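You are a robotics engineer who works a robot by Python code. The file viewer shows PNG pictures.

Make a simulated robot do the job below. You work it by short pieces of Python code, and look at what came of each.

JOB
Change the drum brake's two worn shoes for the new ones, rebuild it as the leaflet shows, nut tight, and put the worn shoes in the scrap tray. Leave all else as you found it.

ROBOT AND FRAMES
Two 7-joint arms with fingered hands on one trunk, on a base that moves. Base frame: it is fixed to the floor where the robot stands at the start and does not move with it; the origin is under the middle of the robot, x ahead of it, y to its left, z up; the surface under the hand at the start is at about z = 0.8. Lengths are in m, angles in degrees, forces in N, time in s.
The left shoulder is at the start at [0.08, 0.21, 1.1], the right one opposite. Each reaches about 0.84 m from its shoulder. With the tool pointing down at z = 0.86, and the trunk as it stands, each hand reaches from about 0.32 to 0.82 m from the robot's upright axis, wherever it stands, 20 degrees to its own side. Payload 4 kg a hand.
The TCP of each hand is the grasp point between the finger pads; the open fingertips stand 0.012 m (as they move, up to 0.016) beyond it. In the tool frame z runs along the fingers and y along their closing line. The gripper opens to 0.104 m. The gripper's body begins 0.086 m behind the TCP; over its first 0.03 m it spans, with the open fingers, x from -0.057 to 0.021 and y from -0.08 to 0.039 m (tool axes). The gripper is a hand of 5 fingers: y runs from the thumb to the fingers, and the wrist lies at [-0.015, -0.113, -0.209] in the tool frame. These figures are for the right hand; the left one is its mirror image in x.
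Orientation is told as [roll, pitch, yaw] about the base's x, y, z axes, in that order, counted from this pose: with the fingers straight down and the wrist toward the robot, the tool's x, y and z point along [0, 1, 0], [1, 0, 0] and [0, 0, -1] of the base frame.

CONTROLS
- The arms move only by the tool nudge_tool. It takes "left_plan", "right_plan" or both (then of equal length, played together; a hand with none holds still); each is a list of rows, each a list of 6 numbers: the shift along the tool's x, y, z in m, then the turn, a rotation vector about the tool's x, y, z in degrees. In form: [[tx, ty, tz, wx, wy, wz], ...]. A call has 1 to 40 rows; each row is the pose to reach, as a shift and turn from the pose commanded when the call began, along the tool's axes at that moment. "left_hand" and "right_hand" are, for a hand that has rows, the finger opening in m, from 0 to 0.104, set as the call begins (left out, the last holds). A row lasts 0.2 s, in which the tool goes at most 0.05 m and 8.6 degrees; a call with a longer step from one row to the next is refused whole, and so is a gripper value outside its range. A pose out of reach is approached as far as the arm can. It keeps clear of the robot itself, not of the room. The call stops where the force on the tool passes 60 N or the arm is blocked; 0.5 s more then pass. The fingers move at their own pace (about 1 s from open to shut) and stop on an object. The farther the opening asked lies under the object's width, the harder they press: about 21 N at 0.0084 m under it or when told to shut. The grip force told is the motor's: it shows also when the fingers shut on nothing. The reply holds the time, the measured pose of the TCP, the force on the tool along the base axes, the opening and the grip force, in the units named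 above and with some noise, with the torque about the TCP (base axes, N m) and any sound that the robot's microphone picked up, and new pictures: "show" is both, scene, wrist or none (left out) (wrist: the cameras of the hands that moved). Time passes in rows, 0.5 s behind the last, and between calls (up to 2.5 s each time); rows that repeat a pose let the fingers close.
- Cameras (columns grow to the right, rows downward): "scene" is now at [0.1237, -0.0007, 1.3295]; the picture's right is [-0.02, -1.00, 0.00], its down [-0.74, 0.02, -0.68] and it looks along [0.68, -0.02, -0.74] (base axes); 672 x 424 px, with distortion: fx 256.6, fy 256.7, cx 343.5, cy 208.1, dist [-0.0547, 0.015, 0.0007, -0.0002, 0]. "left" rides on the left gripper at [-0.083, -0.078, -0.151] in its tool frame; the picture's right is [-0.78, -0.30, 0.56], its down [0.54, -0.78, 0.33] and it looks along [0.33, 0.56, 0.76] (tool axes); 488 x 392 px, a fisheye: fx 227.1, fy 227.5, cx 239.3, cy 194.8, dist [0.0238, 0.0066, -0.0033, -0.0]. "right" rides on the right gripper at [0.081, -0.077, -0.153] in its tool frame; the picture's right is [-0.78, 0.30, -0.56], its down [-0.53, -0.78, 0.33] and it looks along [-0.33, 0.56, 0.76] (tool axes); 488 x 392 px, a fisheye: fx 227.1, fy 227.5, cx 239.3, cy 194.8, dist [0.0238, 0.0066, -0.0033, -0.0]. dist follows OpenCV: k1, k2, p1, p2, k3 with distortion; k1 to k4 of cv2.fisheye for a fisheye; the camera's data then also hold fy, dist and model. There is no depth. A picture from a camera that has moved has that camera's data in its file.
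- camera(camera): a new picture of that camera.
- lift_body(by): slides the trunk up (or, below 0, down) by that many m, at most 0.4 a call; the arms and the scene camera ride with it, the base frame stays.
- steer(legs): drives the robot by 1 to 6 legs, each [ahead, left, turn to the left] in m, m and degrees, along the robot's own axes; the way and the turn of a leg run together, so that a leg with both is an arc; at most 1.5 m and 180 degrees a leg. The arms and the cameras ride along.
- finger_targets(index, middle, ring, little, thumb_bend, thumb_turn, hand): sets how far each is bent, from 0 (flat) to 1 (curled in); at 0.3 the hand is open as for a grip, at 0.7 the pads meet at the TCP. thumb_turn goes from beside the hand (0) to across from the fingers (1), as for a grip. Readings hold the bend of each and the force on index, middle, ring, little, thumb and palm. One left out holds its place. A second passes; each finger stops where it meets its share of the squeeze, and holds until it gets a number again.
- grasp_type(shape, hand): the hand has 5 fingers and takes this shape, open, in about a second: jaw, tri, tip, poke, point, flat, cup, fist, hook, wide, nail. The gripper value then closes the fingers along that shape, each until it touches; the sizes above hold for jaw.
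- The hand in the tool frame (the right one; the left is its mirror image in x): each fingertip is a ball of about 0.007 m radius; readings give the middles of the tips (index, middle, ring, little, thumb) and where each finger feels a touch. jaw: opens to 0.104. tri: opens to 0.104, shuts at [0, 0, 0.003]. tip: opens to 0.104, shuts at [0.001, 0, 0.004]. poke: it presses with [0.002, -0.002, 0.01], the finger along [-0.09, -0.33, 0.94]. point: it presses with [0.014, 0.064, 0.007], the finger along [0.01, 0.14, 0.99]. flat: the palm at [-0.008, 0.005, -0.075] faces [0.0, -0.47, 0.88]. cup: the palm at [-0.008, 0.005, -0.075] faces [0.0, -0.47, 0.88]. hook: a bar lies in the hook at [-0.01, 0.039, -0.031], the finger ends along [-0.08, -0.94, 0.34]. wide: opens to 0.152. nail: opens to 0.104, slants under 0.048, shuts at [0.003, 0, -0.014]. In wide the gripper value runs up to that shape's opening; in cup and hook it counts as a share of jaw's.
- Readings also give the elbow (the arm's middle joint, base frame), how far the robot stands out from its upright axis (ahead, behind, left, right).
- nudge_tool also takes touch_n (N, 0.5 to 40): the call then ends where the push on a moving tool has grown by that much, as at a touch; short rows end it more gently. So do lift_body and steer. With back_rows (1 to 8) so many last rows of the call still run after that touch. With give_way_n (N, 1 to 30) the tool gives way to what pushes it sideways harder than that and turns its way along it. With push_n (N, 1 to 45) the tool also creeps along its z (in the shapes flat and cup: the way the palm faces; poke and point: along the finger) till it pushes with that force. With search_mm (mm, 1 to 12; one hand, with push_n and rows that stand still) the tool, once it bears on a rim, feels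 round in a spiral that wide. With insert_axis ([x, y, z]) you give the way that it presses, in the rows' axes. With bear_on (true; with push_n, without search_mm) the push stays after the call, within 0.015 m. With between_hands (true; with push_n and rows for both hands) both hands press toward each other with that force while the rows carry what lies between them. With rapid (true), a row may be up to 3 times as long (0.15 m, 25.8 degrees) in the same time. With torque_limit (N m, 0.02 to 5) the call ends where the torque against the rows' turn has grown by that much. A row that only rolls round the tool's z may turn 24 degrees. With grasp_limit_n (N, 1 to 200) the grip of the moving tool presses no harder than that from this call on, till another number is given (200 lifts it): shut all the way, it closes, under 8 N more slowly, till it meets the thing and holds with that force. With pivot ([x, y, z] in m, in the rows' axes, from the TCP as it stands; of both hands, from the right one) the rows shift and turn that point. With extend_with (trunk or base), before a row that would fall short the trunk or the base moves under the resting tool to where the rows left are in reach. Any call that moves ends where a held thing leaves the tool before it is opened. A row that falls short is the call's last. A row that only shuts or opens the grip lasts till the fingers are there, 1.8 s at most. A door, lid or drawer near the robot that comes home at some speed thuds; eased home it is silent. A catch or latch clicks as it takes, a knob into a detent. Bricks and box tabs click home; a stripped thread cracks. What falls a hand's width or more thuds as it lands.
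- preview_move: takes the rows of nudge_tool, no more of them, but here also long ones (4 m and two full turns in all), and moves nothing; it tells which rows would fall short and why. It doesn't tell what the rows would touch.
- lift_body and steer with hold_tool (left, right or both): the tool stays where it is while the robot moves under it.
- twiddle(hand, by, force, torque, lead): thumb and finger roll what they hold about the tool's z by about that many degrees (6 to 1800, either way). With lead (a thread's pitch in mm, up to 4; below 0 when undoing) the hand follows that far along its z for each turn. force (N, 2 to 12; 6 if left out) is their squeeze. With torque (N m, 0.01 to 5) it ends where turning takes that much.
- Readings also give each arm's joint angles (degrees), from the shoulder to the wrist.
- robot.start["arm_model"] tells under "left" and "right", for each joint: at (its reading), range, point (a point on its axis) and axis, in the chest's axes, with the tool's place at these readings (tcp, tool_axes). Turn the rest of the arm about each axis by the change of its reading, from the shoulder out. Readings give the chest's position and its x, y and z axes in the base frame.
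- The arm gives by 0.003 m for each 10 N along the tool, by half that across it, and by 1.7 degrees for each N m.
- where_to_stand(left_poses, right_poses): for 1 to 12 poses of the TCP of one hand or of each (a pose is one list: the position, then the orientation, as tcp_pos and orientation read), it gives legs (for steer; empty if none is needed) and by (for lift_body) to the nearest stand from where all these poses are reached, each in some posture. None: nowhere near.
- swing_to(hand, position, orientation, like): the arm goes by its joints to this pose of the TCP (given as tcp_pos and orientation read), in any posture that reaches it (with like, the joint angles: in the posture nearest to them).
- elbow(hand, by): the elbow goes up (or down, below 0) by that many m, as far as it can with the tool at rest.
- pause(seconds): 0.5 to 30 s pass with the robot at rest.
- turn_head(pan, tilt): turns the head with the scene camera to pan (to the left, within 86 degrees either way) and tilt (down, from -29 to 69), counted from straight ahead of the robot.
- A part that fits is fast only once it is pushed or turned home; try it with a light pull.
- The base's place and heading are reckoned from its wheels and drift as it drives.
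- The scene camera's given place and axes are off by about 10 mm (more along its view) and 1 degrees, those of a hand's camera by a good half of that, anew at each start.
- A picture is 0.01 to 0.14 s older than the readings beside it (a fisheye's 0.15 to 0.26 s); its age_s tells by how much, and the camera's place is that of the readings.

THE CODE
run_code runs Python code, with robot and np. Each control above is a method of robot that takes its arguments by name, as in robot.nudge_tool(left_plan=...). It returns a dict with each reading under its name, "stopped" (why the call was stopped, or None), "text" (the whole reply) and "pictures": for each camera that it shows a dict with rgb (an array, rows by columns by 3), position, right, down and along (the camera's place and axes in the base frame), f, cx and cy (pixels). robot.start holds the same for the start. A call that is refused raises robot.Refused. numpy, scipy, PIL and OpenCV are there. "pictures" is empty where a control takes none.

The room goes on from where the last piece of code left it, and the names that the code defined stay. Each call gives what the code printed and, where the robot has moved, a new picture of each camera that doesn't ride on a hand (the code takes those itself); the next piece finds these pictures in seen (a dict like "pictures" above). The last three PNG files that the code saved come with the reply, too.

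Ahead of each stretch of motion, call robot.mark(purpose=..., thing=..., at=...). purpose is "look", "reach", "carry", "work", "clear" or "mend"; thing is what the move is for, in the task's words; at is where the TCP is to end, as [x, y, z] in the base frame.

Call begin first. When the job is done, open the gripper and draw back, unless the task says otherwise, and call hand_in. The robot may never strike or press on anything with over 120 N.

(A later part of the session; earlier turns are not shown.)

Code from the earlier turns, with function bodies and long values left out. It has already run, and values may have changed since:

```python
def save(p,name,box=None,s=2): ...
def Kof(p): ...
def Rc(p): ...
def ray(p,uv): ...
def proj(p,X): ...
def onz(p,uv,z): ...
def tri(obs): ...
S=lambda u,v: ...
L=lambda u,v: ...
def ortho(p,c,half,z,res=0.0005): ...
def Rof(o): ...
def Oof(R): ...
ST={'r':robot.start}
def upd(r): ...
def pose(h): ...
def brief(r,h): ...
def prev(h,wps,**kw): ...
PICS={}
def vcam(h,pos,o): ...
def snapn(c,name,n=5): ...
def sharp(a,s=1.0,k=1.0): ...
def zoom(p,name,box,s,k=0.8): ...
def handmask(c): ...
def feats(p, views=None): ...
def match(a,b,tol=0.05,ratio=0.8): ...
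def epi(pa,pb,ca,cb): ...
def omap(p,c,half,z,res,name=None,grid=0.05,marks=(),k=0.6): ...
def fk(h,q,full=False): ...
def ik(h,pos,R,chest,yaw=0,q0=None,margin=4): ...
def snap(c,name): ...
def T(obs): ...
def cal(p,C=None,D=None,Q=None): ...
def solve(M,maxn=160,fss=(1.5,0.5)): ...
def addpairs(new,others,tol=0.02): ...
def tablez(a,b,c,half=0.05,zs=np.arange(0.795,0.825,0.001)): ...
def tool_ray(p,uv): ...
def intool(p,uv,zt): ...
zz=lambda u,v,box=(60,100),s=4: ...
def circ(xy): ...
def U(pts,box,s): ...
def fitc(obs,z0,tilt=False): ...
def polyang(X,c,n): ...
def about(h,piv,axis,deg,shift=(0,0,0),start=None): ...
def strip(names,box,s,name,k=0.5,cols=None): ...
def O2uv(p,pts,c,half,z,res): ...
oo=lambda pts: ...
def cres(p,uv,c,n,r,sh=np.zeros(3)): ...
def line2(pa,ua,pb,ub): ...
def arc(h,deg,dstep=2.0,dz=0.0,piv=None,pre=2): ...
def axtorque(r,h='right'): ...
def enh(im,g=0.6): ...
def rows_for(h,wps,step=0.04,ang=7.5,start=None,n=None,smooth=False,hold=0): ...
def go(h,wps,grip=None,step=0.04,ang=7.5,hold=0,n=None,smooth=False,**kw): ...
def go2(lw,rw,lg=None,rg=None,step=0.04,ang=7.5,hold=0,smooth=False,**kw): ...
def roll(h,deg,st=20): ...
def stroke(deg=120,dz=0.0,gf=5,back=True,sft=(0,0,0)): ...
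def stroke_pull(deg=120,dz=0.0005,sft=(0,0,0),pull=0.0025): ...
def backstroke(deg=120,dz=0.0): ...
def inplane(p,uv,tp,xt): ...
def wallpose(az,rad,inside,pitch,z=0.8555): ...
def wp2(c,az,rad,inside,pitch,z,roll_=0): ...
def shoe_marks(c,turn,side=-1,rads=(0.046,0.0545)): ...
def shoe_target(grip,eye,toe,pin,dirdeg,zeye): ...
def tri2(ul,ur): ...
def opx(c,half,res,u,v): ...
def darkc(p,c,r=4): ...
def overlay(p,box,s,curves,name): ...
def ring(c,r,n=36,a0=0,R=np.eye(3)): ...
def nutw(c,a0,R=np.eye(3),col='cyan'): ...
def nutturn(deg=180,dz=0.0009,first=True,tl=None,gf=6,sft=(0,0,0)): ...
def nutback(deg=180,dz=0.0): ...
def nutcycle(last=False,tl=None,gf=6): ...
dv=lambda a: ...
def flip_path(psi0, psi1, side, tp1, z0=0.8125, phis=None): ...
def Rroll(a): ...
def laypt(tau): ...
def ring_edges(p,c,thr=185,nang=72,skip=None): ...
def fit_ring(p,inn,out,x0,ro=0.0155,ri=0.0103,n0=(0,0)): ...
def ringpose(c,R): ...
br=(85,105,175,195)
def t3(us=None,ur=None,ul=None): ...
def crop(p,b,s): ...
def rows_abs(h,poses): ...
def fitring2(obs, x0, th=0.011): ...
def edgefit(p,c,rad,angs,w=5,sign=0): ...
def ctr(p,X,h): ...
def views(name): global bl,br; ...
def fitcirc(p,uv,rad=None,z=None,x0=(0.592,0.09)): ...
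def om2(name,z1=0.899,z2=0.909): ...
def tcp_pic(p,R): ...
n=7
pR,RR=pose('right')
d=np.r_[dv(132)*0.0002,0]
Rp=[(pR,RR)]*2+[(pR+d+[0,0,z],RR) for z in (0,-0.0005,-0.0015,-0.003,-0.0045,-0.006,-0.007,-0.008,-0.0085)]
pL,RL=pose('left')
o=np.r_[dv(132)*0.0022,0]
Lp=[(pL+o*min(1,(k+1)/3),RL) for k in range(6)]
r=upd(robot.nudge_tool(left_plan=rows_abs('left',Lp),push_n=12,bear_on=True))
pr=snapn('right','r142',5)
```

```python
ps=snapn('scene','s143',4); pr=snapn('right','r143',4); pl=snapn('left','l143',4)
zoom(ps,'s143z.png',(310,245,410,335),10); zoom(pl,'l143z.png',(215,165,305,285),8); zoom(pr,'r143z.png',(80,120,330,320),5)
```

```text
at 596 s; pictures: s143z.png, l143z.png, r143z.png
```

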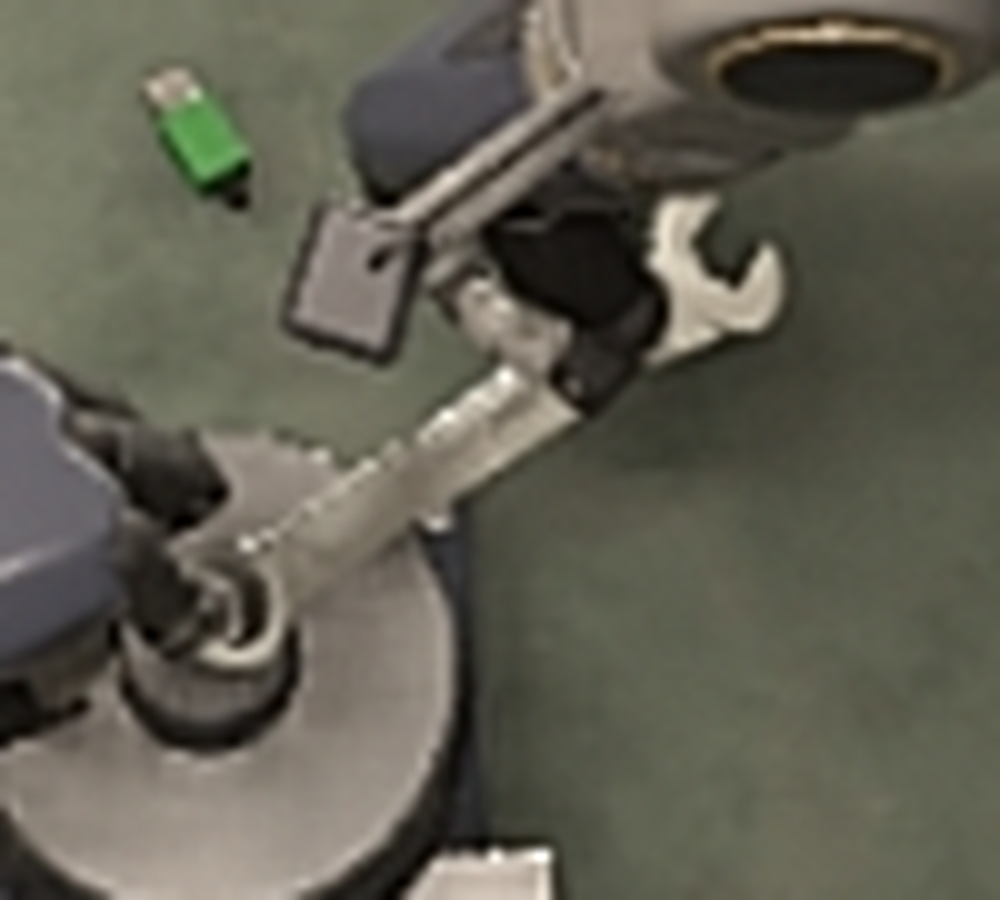

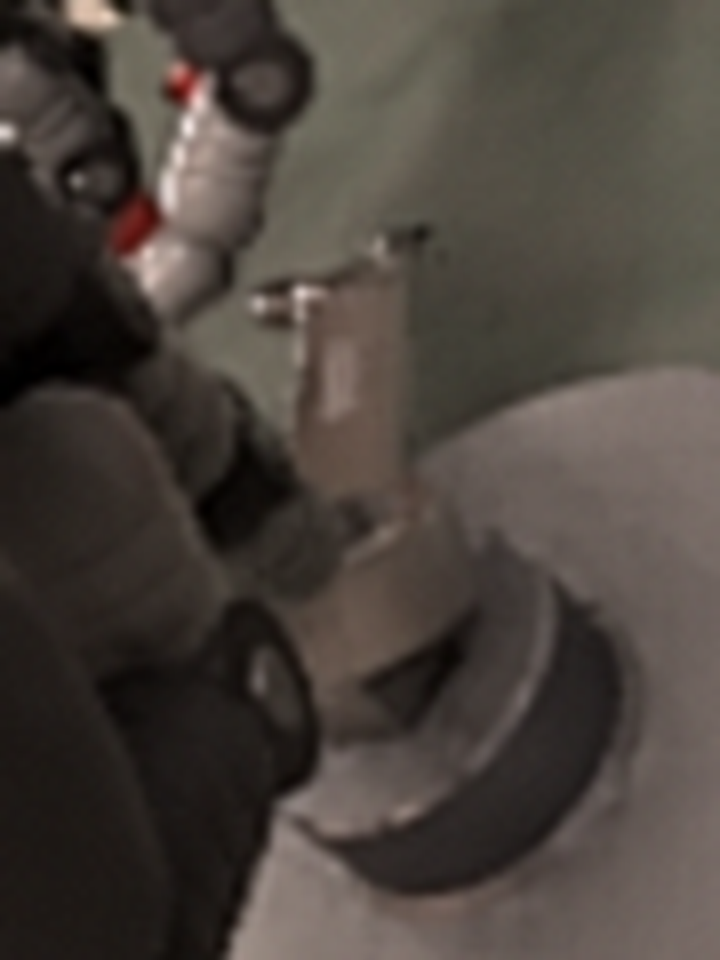

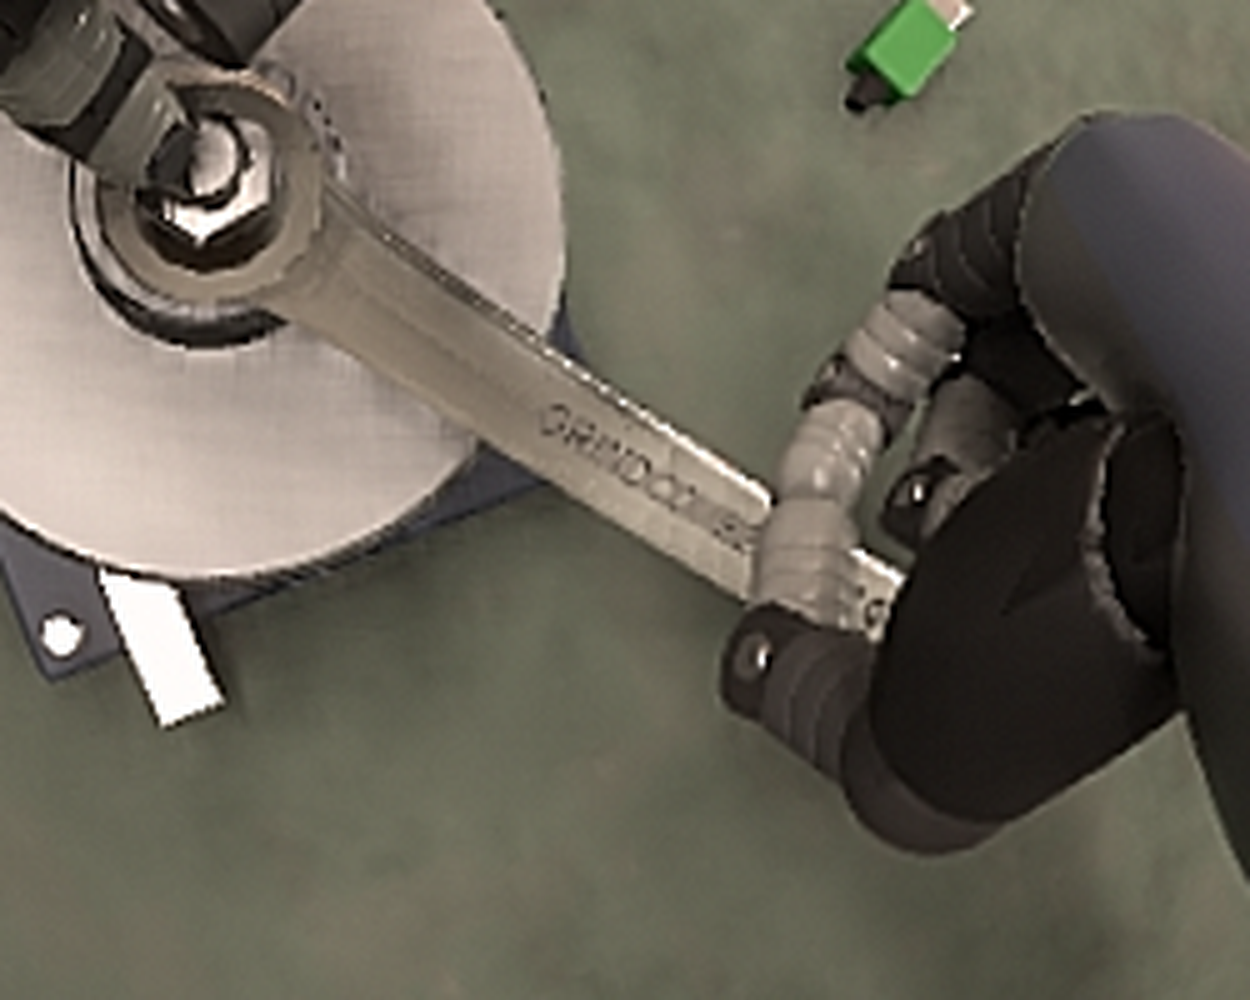

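```python
Bs=(310,245,410,335); Bl=(215,165,305,285); Br=(80,120,330,320)
# open end: middle between the jaw tips, and the throat
print('tips mid',T([(ps,U((742,222),Bs,10)),(pl,U((340,266),Bl,8))]))
print('right tip',T([(ps,U((770,245),Bs,10)),(pl,U((410,236),Bl,8))]))
print('left tip',T([(ps,U((715,200),Bs,10)),(pl,U((275,303),Bl,8))]))
# shaft centre line: planes from the right and the scene camera
def plane(p,uv):
    q=cal(p); d=ray(q,np.array(uv)); n=np.linalg.svd(d)[2][-1]; return n,n@q['position']
n1,c1=plane(pr,U([(420,330),(560,425),(700,512),(870,605)],Br,5)); n2,c2=plane(ps,U([(330,545),(440,468),(545,392),(690,300)],Bs,10)); n3,c3=plane(pl,U([(352,480),(354,300)],Bl,8))
A_=np.array([n1,n2,n3]); dline=np.linalg.svd(A_)[2][-1]; dline*=np.sign(dline[0]); print(dline,np.degrees(np.arctan2(dline[1],dline[0])),np.degrees(np.arcsin(dline[2])))
for s in (0,0.06,0.105,0.135,0.2):
    x=np.linalg.lstsq(np.vstack([A_,dline]),[c1,c2,c3,dline@np.array([0.592,0.09,0.9])+s],rcond=None); print(s,x[0],A_@x[0]-[c1,c2,c3])
```

```text
tips mid (array([ 0.7338, -0.0666,  0.8233]), [array([0.6, 0.7]), array([-1.4,  0.6])])
right tip (array([ 0.7251, -0.0766,  0.8183]), [array([1.4, 1.8]), array([-3.3,  1.3])])
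left tip (array([ 0.7431, -0.0569,  0.826 ]), [array([-0.2, -0.2]), array([ 0.4, -0.2])])
[ 0.6131 -0.7091 -0.3482] -49.15222123963062 -20.3762003609118
0 [0.591  0.0892 0.8998] [0.0014 0.0022 0.0008]
0.06 [0.6278 0.0467 0.8789] [0.001  0.0016 0.0006]
0.105 [0.6554 0.0147 0.8632] [0.0007 0.0011 0.0004]
0.135 [ 0.6737 -0.0065  0.8528] [0.0005 0.0008 0.0003]
0.2 [ 0.7136 -0.0526  0.8301] [0.0001 0.0002 0.0001]
at 596 s; pictures: none, as the robot has not moved
```

```python
xs_=-dline; y0=np.cross([0,0,1.],dline); y0/=np.linalg.norm(y0); n0=np.cross(dline,y0); print(y0,n0)
ro_=np.radians(13); ys_=y0*np.cos(ro_)+n0*np.sin(ro_); RG=np.array([xs_,ys_,np.cross(xs_,ys_)]).T; print(Oof(RG),RG[:,2])
SP=np.array([0.6737,-0.0065,0.8548]); PG=SP+RG[:,2]*0.010; print(PG)
robot.mark(purpose='mend',thing='spanner',at=[float(v) for v in PG])
pR,RR=pose('right')
wp=[(PG-RG[:,2]*0.03,RG),(PG,RG)]
rr=prev('right',wp,step=0.02,ang=6)
```

```text
[ 0.7564  0.6541 -0.    ] [ 0.2277 -0.2634  0.9374]
[ 20.8665 -12.1736  36.252 ] [-0.0517  0.4038 -0.9134]
[ 0.6732 -0.0025  0.8457]
every row is in reach
right fingertips at the last pose, as now bent (base frame): [[0.677, 0.0, 0.86], [0.679, -0.029, 0.889], [0.687, -0.046, 0.889], [0.693, -0.057, 0.89], [0.669, -0.008, 0.859]]
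at 596 s; pictures: scene
```

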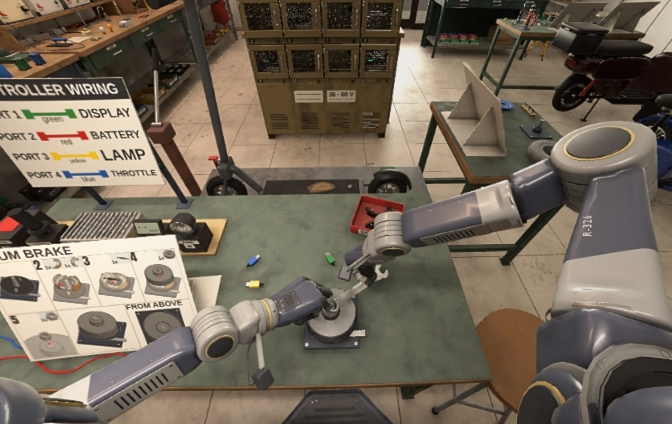

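```python
r=upd(robot.grasp_type(shape='jaw',hand='right')); brief(r,'right'); brief(r,'left')
if r['stopped'] is None and r['left_finger forces'][0]>2:
    r=go('right',wp,grip=0.05,step=0.02,ang=7); brief(r,'left'); print(r['right_fingertips'],r.get('right_touch'))
ps=snapn('scene','s144',3); pr=snapn('right','r144',4); pl=snapn('left','l144',3)
views('v144')
```

```text
right t 597.2 stop: None | p [0.6604, 0.0047, 0.888] o [-0.2, 19.1, 38.0] F [-0.4, -0.2, -0.7] M [-0.02, -0.01, 0.03] gap 0.0952 gf 0.0 ff [0.1, 0.1, 0.0, 0.0, 0.0, 0.1]
left t 597.2 stop: None | p [0.5839, 0.101, 0.9198] o [-0.1, -28.8, -60.3] F [0.2, -3.1, 5.2] M [-0.08, 0.02, 0.03] gap 0.0 gf 0.0 ff [7.2, 0.1, 0.1, 0.0, 0.0, 0.1]
right t 600.0 stop: None | p [0.6728, -0.0013, 0.8435] o [20.9, -12.0, 36.2] F [0.1, -0.1, -0.1] M [-0.04, 0.04, 0.01] gap 0.0504 gf 0.0 ff [0.0, 0.0, 0.0, 0.0, 0.0, 0.0]
    right joints allow a turn about the tool's z of: [170.0, -300.0]
left t 600.0 stop: None | p [0.584, 0.1007, 0.9201] o [0.0, -28.8, -60.3] F [0.5, -3.9, 6.2] M [-0.07, 0.0, 0.01] gap 0.0 gf 0.0 ff [7.7, 0.0, 0.0, 0.1, 0.0, 0.0]
    right joints allow a turn about the tool's z of: [170.0, -300.0]
[[0.0054, 0.0327, 0.0044], [-0.0109, 0.0318, 0.004], [-0.0279, 0.0327, -0.0002], [-0.0431, 0.0352, -0.0118], [0.0, -0.0332, 0.0028]] None
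at 600 s; pictures: scene, v144_z.png, v144_w.png
```

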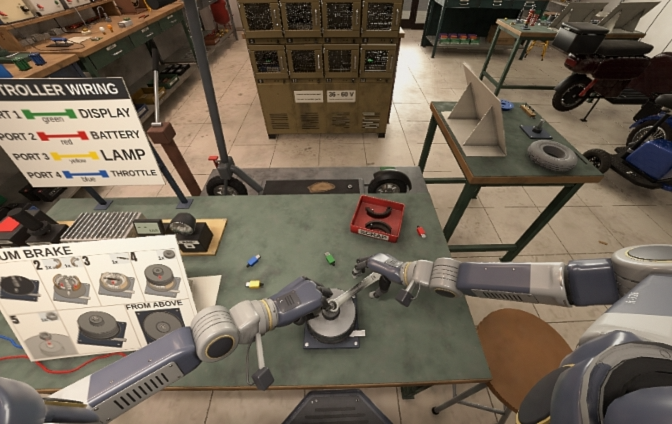

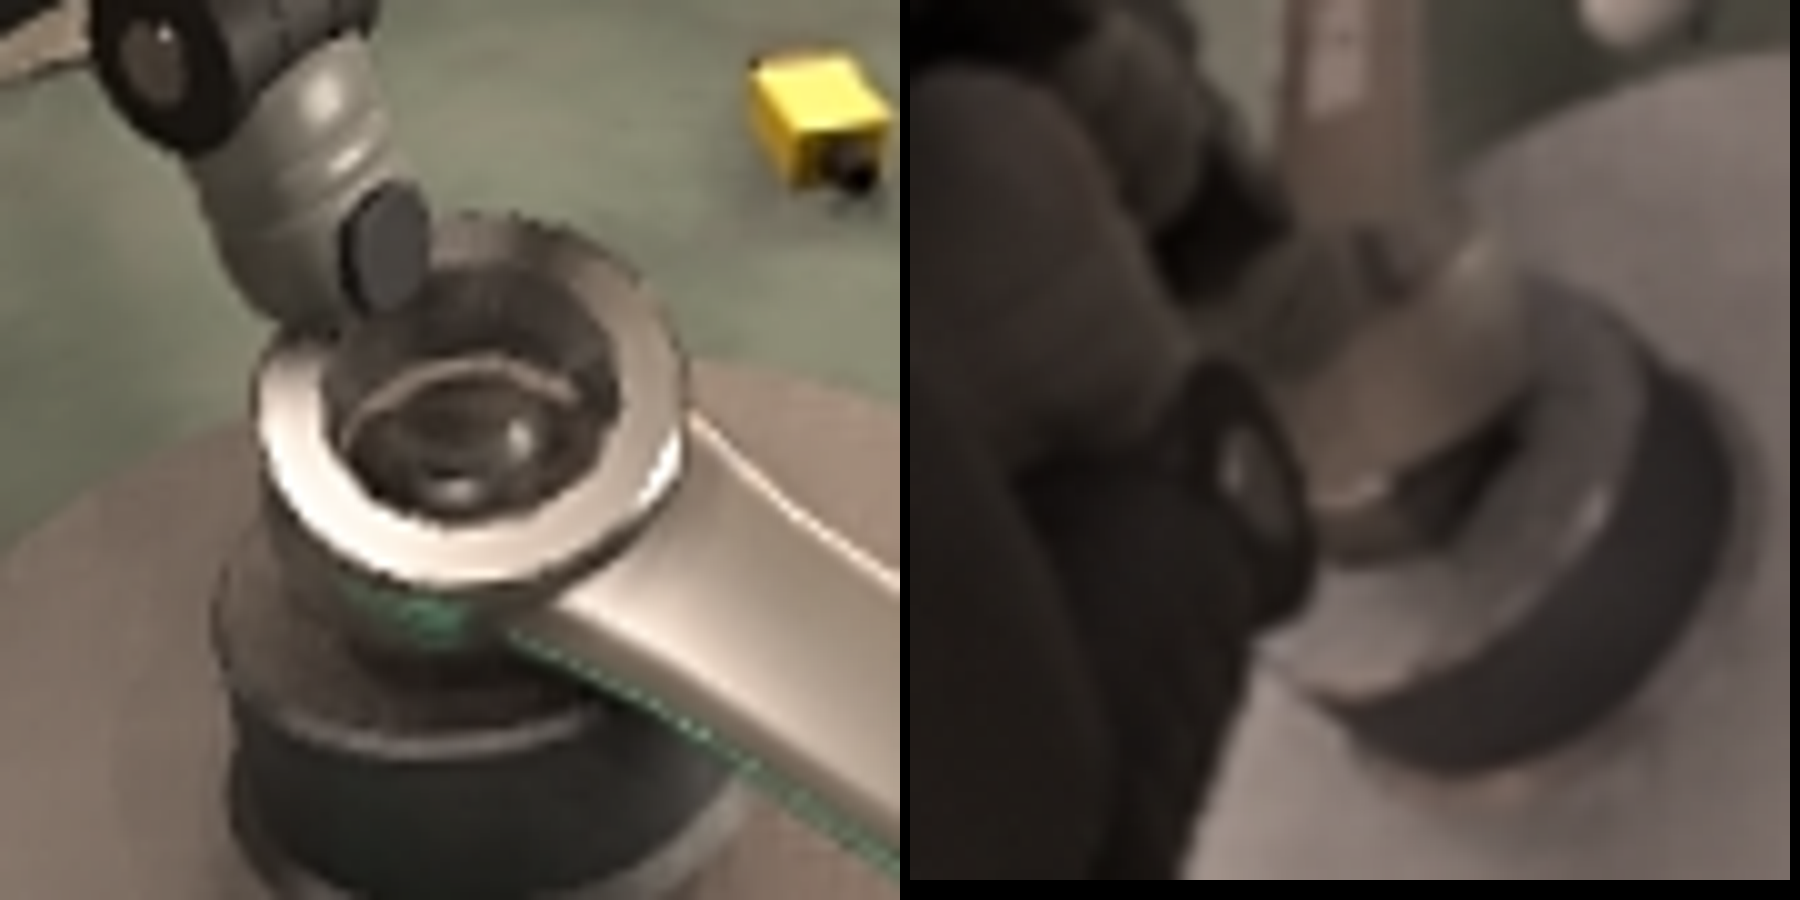

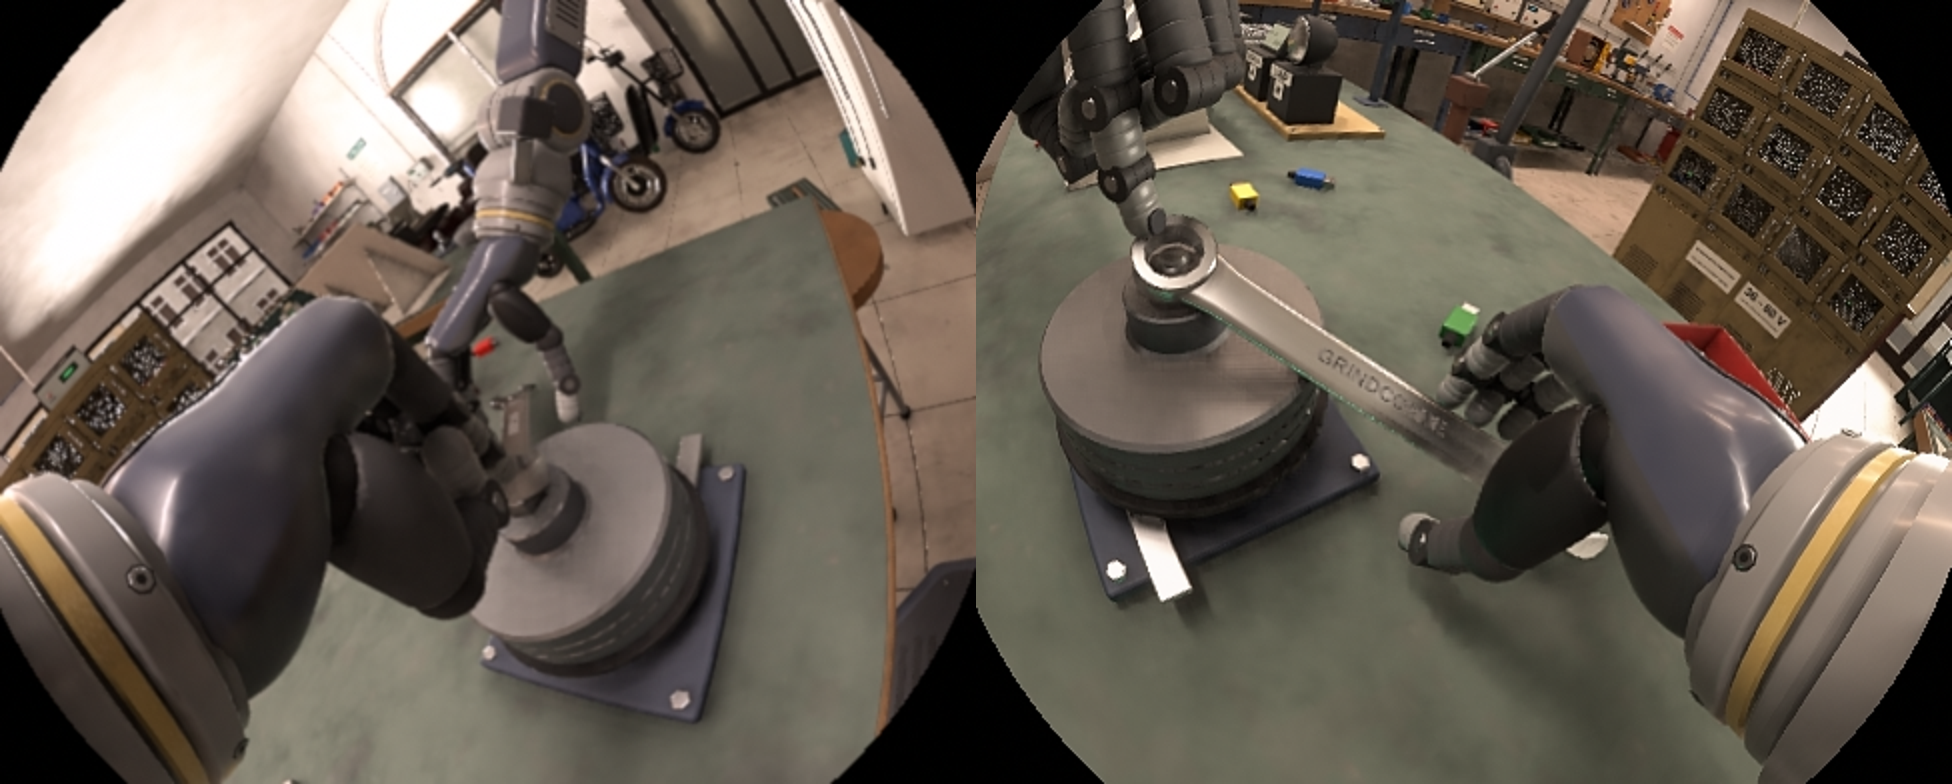

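```python
pR,RR=pose('right')
pts=np.array([(1230-976,293),(1320-976,350),(1385-976,392),(1450-976,435),(1485-976,457)])/2-0.25
n4,c4=plane(pr,pts)
A_=np.array([n1,n2,n3,n4]); cc=np.array([c1,c2,c3,c4]); dl=np.linalg.svd(A_)[2][-1]; dl*=np.sign(dl[0]); print(dl,np.degrees(np.arctan2(dl[1],dl[0])),np.degrees(np.arcsin(dl[2])))
tp=tcp_pic(pr,RR)
for s in (0,0.105,0.135,0.165):
    x=np.linalg.lstsq(np.vstack([A_,dl]),np.r_[cc,dl@np.array([0.592,0.09,0.9])+s],rcond=None)[0]; print(s,x,np.round((A_@x-cc)*1000,1),'tool',RR.T@(x+[0,0,0.001]-tp))
ro4=U([(258,400),(280,480),(340,545),(440,583),(540,575),(620,530),(680,450),(688,380),(660,310),(600,250),(520,220),(460,215)],br,10)
b142=ctr(PICS['r142'],(0.592,0.091,0.9),45)
ro2=U([(243,520),(255,610),(310,685),(400,728),(480,732),(640,650),(690,560),(692,450),(660,370),(600,318),(500,293),(420,295)],b142,10)
x,res=fitring2([(pr,ro4,0.0155,0),(PICS['r142'],ro2,0.0155,0)],(0.592,0.087,0.904)); print(x,res)
nr=np.array([x[3],x[4],1]); nr/=np.linalg.norm(nr); print('tilt',np.degrees(np.arccos(nr[2])),'az',np.degrees(np.arctan2(nr[1],nr[0])),'n in tool',RR.T@nr)
x2,res=fitring2([(pr,ro4,0.0155,0)],(0.592,0.087,0.904)); print(x2,res)
```

```text
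[ 0.6131 -0.7081 -0.3502] -49.1154770850563 -20.501027898268376
0 [0.5911 0.0868 0.9048] [0.8 1.7 3.1 2.2] tool [ 0.1327 -0.0031 -0.0164]
0.105 [0.6555 0.0125 0.868 ] [0.2 0.7 2.6 2.1] tool [ 0.0277 -0.0029 -0.0162]
0.135 [ 0.6738 -0.0088  0.8575] [-0.   0.4  2.5  2.1] tool [-0.0022 -0.0029 -0.0161]
0.165 [ 0.6922 -0.03    0.847 ] [-0.2  0.1  2.3  2. ] tool [-0.0322 -0.0028 -0.0161]
[ 0.5923  0.0843  0.9095  0.1308 -0.453 ] [-1.1 -0.6 -0.2  0.1 -0.  -0.3  0.1  0.4  0.5  0.4 -0.1 -0.5  0.   0.4  0.1 -0.5 -0.9 -0.6 -0.3 -0.5 -0.4 -0.9 -1.5 -1. ]
tilt 25.24465742193842 az -73.89736598258868 n in tool [-0.0477  0.0447 -0.9979]
[ 0.5938  0.0892  0.906   0.0396 -0.4703] [ 0.  -0.1 -0.   0.1  0.1 -0.2  0.   0.1 -0.1  0.  -0.1  0. ]
at 600 s; pictures: none, as the robot has not moved
```

```python
rows=[[0,-0.001,-0.0015,0,0,0]]+[[0,-0.002,-0.003,0,0,0]]*7
r=upd(robot.nudge_tool(right_plan=rows,right_hand=0.0,grasp_limit_n=8)); brief(r,'right'); brief(r,'left'); print(r['right_fingertips'],r.get('right_touch'))
ps=snapn('scene','s145',3); pr=snapn('right','r145',4); pl=snapn('left','l145',3)
views('v145')
```

```text
right t 602.2 stop: None | p [0.6737, -0.0039, 0.8474] o [20.9, -12.0, 36.1] F [1.3, 0.2, 0.8] M [0.0, 0.04, -0.05] gap 0.0002 gf 8.2 ff [7.4, 0.0, 0.0, 0.0, 5.5, 0.0]
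    right joints allow a turn about the tool's z of: [170.0, -300.0]
left t 602.2 stop: None | p [0.5842, 0.1008, 0.9202] o [0.0, -28.9, -60.3] F [0.6, -4.0, 6.8] M [-0.05, 0.0, -0.01] gap 0.0 gf 0.0 ff [7.6, 0.1, 0.1, 0.0, 0.1, 0.0]
    right joints allow a turn about the tool's z of: [170.0, -300.0]
[[0.0061, 0.0088, 0.0053], [-0.0113, 0.0038, 0.0034], [-0.0282, 0.0042, 0.0008], [-0.0433, 0.0174, -0.0117], [-0.0001, -0.0167, 0.0043]] [[0.0073, 0.0056, -0.0103], None, None, None, [-0.0008, -0.015, -0.0094]]
at 602 s; pictures: scene, v145_z.png, v145_w.png
```

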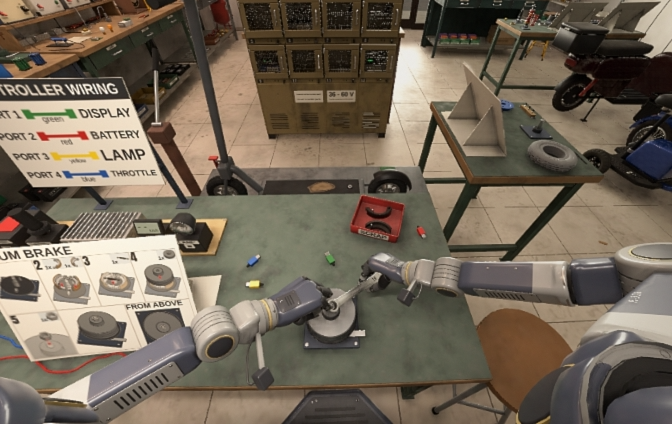

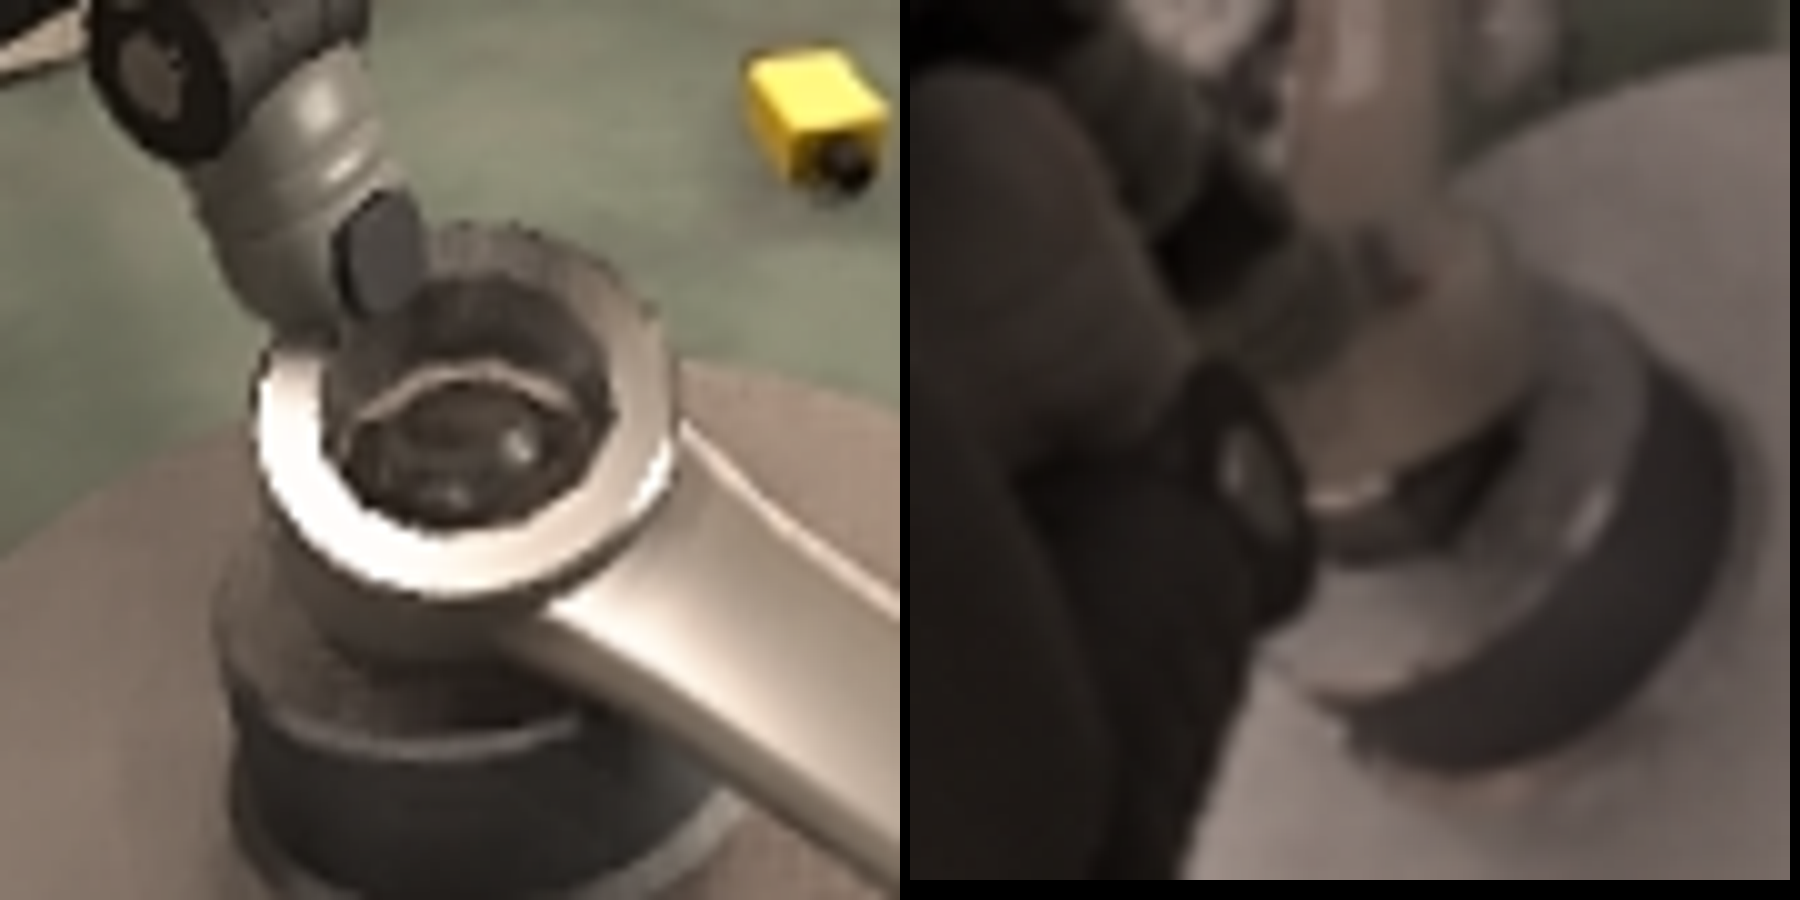

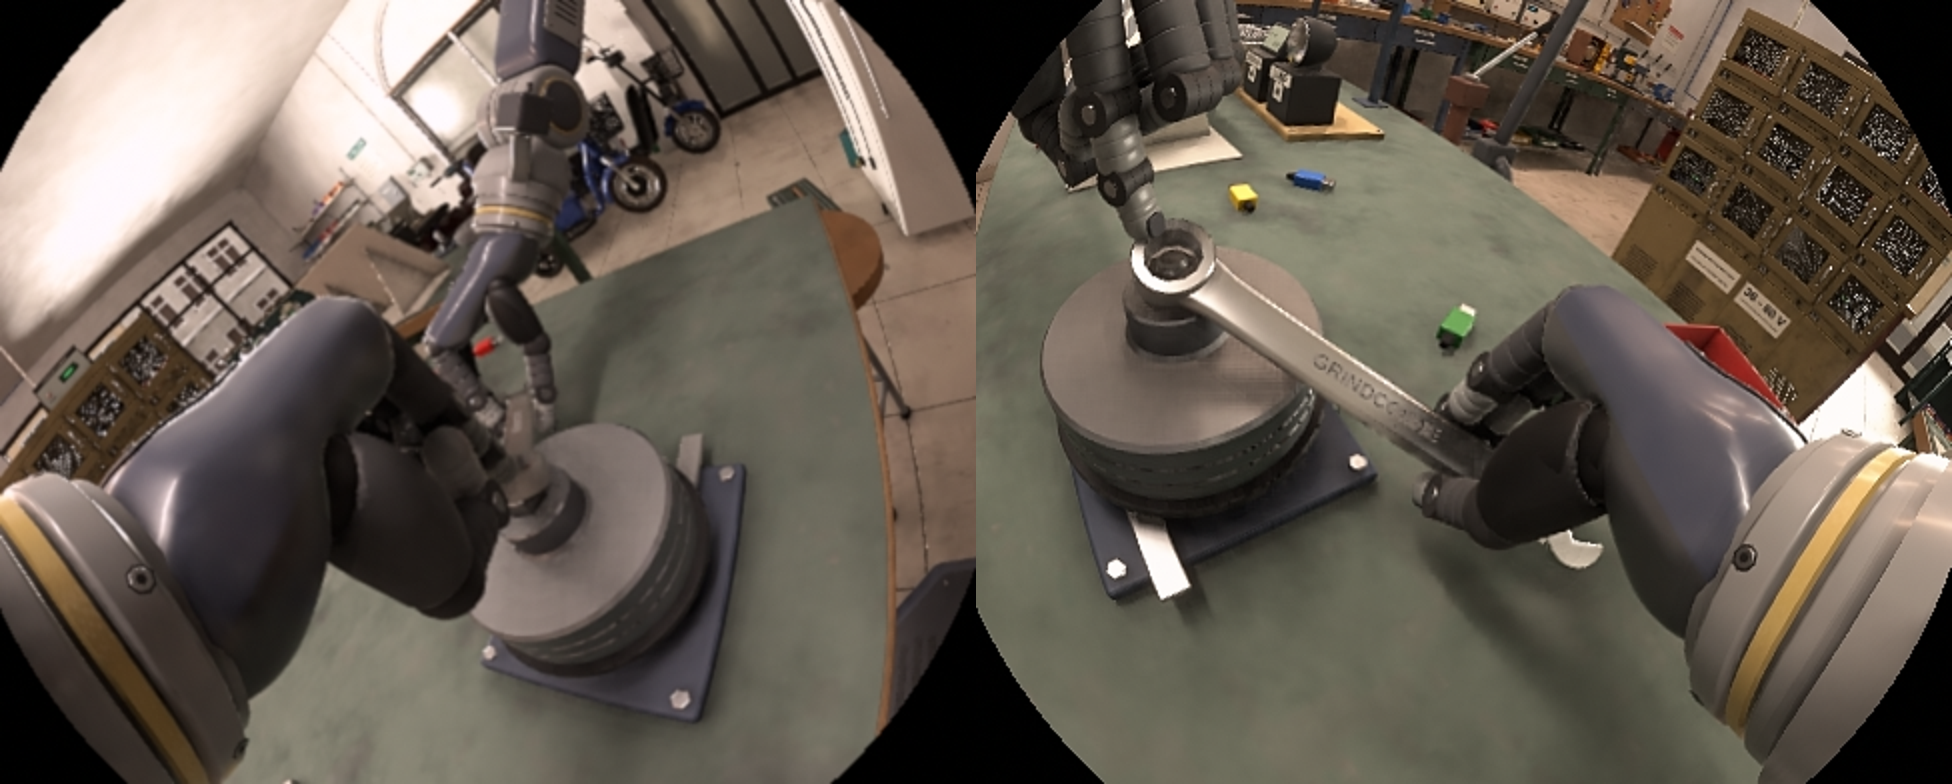

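```python
robot.mark(purpose='mend',thing='spanner ring onto the nut',at=[0.681,-0.008,0.873])
r=upd(robot.nudge_tool(left_plan=[[0]*6],push_n=7,bear_on=True)); brief(r,'left')
nr0=np.r_[dv(-80)*np.sin(np.radians(25)),np.cos(np.radians(25))]; axl=np.cross(nr0,[0,0,1.]); axl/=np.linalg.norm(axl)
Cb0=np.array([0.5927,0.090,0.896]); G0=pose('right')
def lev(deg,push):
    th=np.radians(25-deg); dz=0.011*(np.sin(np.radians(25))-np.sin(th))
    return about('right',Cb0,axl,deg,shift=np.r_[dv(110)*push,dz*0.7],start=G0)
pe,Re=lev(25,0.001); print(pe,Oof(Re))
n=9; Rp=[lev(17*(k+1)/n,0.0016*(k+1)/n) for k in range(n)]
r=upd(robot.nudge_tool(right_plan=rows_abs('right',Rp),touch_n=9)); brief(r,'right'); brief(r,'left'); print(r['right_fingertips'],r.get('right_touch'))
ps=snapn('scene','s146',3); pr=snapn('right','r146',4); pl=snapn('left','l146',3)
views('v146')
```

```text
left t 602.9 stop: None | p [0.5838, 0.1008, 0.9197] o [0.0, -28.8, -60.3] F [0.6, -4.4, 6.1] M [-0.05, -0.04, -0.01] gap 0.0 gf 0.1 ff [6.8, 0.0, 0.0, 0.0, 0.1, 0.0]
    left joints allow a turn about the tool's z of: [160.0, -10.0]
[ 0.6747 -0.0139  0.9001] [-1.5046 -0.3764 38.5474]
right t 605.2 stop: None | p [0.6728, -0.0111, 0.8821] o [5.7, -4.5, 38.4] F [0.9, -0.7, -1.0] M [-0.02, 0.04, 0.05] gap 0.0025 gf 7.6 ff [4.7, 0.1, 0.9, 0.3, 6.3, 0.0]
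    right joints allow a turn about the tool's z of: [100.0, -20.0]
left t 605.2 stop: None | p [0.5833, 0.0998, 0.9169] o [0.0, -28.7, -60.2] F [-3.2, -0.7, 5.5] M [-0.01, 0.02, 0.0] gap 0.0 gf 0.1 ff [6.7, 0.1, 0.0, 0.0, 0.0, 0.0]
    right joints allow a turn about the tool's z of: [100.0, -20.0]
[[0.0047, 0.0038, 0.0027], [-0.0104, 0.0022, 0.0022], [-0.027, -0.001, -0.0003], [-0.0434, 0.0128, -0.0119], [-0.0002, -0.0105, 0.0018]] [[0.0063, 0.0095, -0.0188], None, [-0.0305, 0.0098, -0.0193], None, [0.0002, -0.0107, -0.0125]]
at 605 s; pictures: scene, v146_z.png, v146_w.png
```

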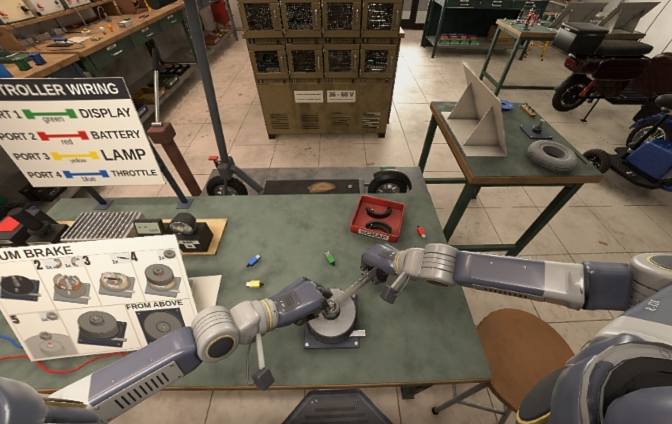

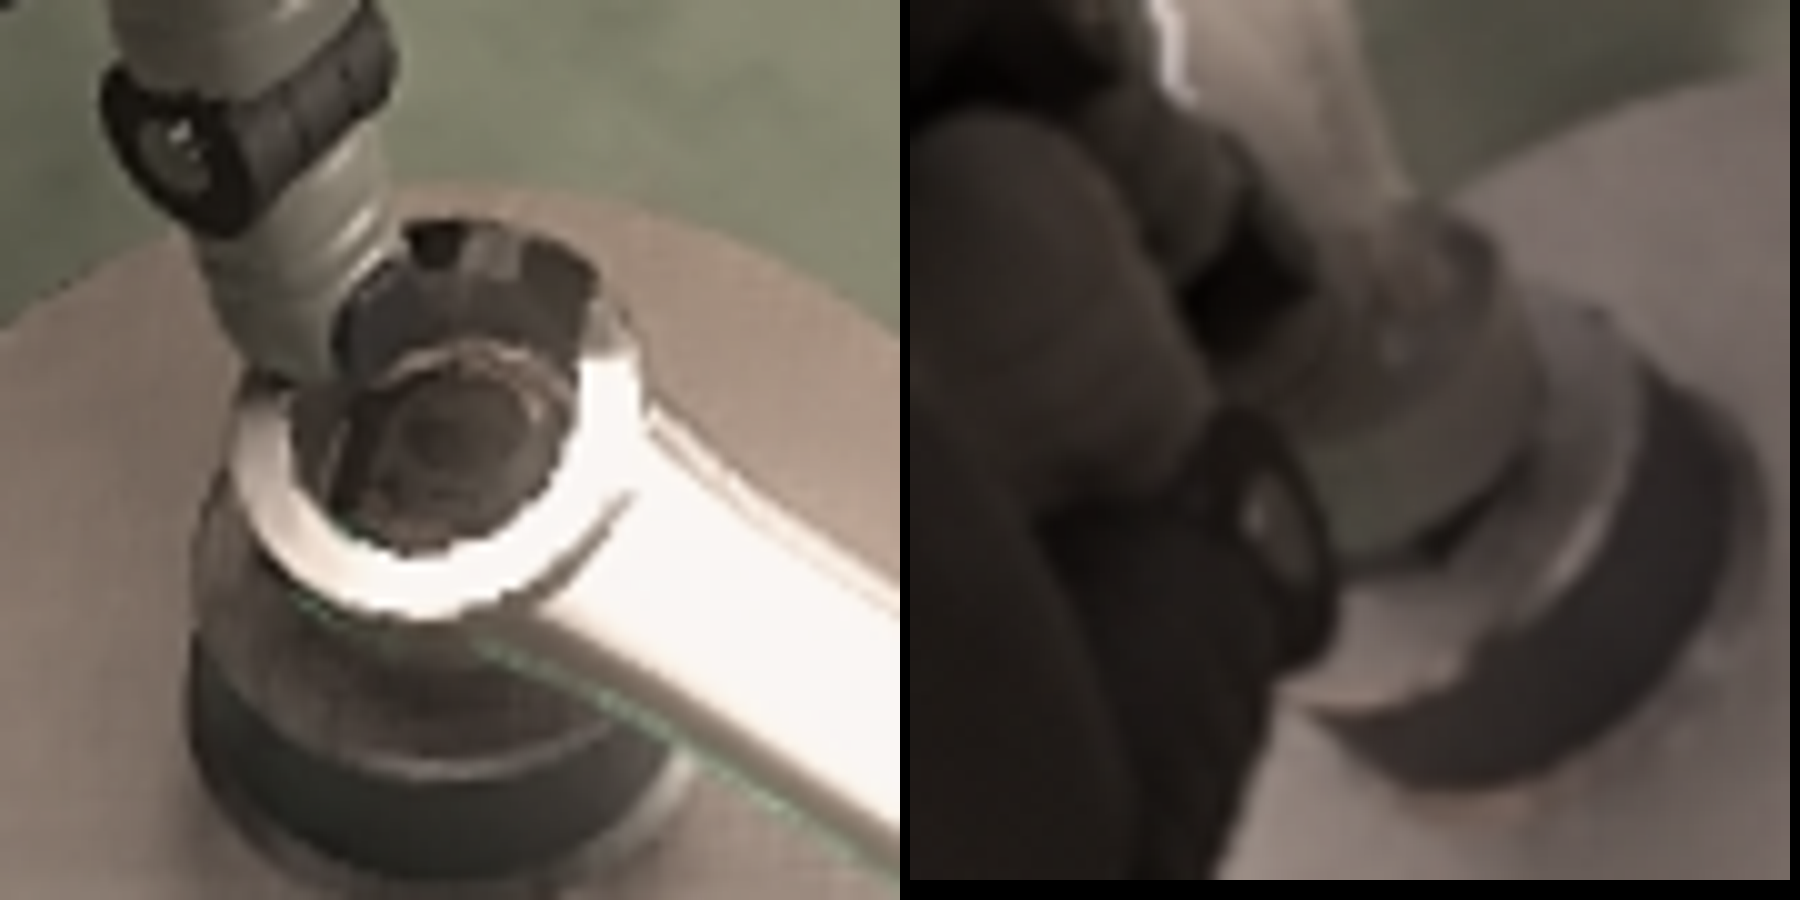

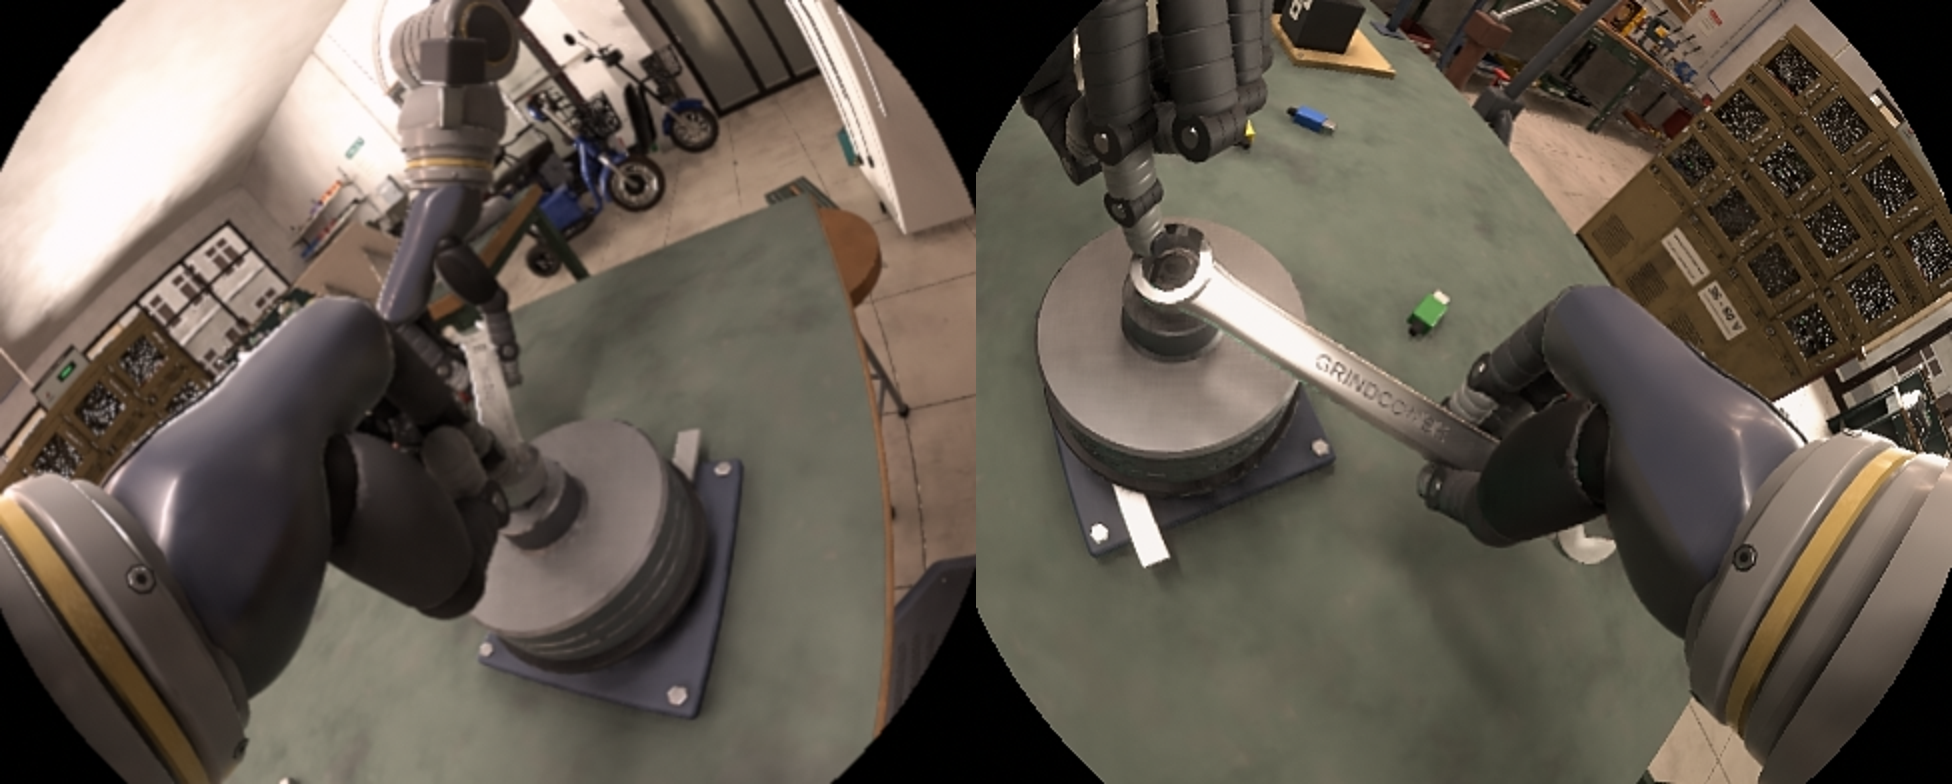

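```python
ro5=U([(232,460),(255,530),(310,588),(400,618),(480,605),(560,560),(625,490),(643,400),(630,330),(595,268),(540,232),(450,217)],br,10)
x2,res=fitring2([(pr,ro5,0.0155,0)],(0.592,0.089,0.904)); print(x2,res)
nr=np.array([x2[3],x2[4],1]); nr/=np.linalg.norm(nr); print('tilt',np.degrees(np.arccos(nr[2])),'az',np.degrees(np.arctan2(nr[1],nr[0])))
hb=U([(195,600),(215,670),(280,730),(360,765),(450,773),(540,755),(610,720)],br,10)
print(fitcirc(pr,hb,z=0.888))
uv=edgefit(pr,(0.592,0.090,0.868),0.06,np.r_[-170:-70:8,0:50:8,170:190:8],sign=0,w=4); print('drum',fitcirc(pr,uv,rad=0.06))
print(ST['r']['right_tcp_pos'],np.array(ST['r']['right_tcp_pos'])+pose('right')[1]@[0,0,-0.016])
zoom(ps,'s146z.png',(310,245,410,335),10)
```

```text
[ 0.5905  0.0911  0.9047 -0.2865 -0.2625] [-0.  -0.   0.   0.1 -0.1 -0.1  0.4 -0.1 -0.2  0.1  0.  -0. ]
tilt 21.236204773250638 az -137.50174888428262
(array([0.5916, 0.0908, 0.0201]), np.float64(0.1))
drum (array([0.5936, 0.0928, 0.8677]), np.float64(0.07))
[0.6728, -0.0111, 0.8821] [ 0.6728 -0.0131  0.898 ]
at 605 s; pictures: s146z.png
```

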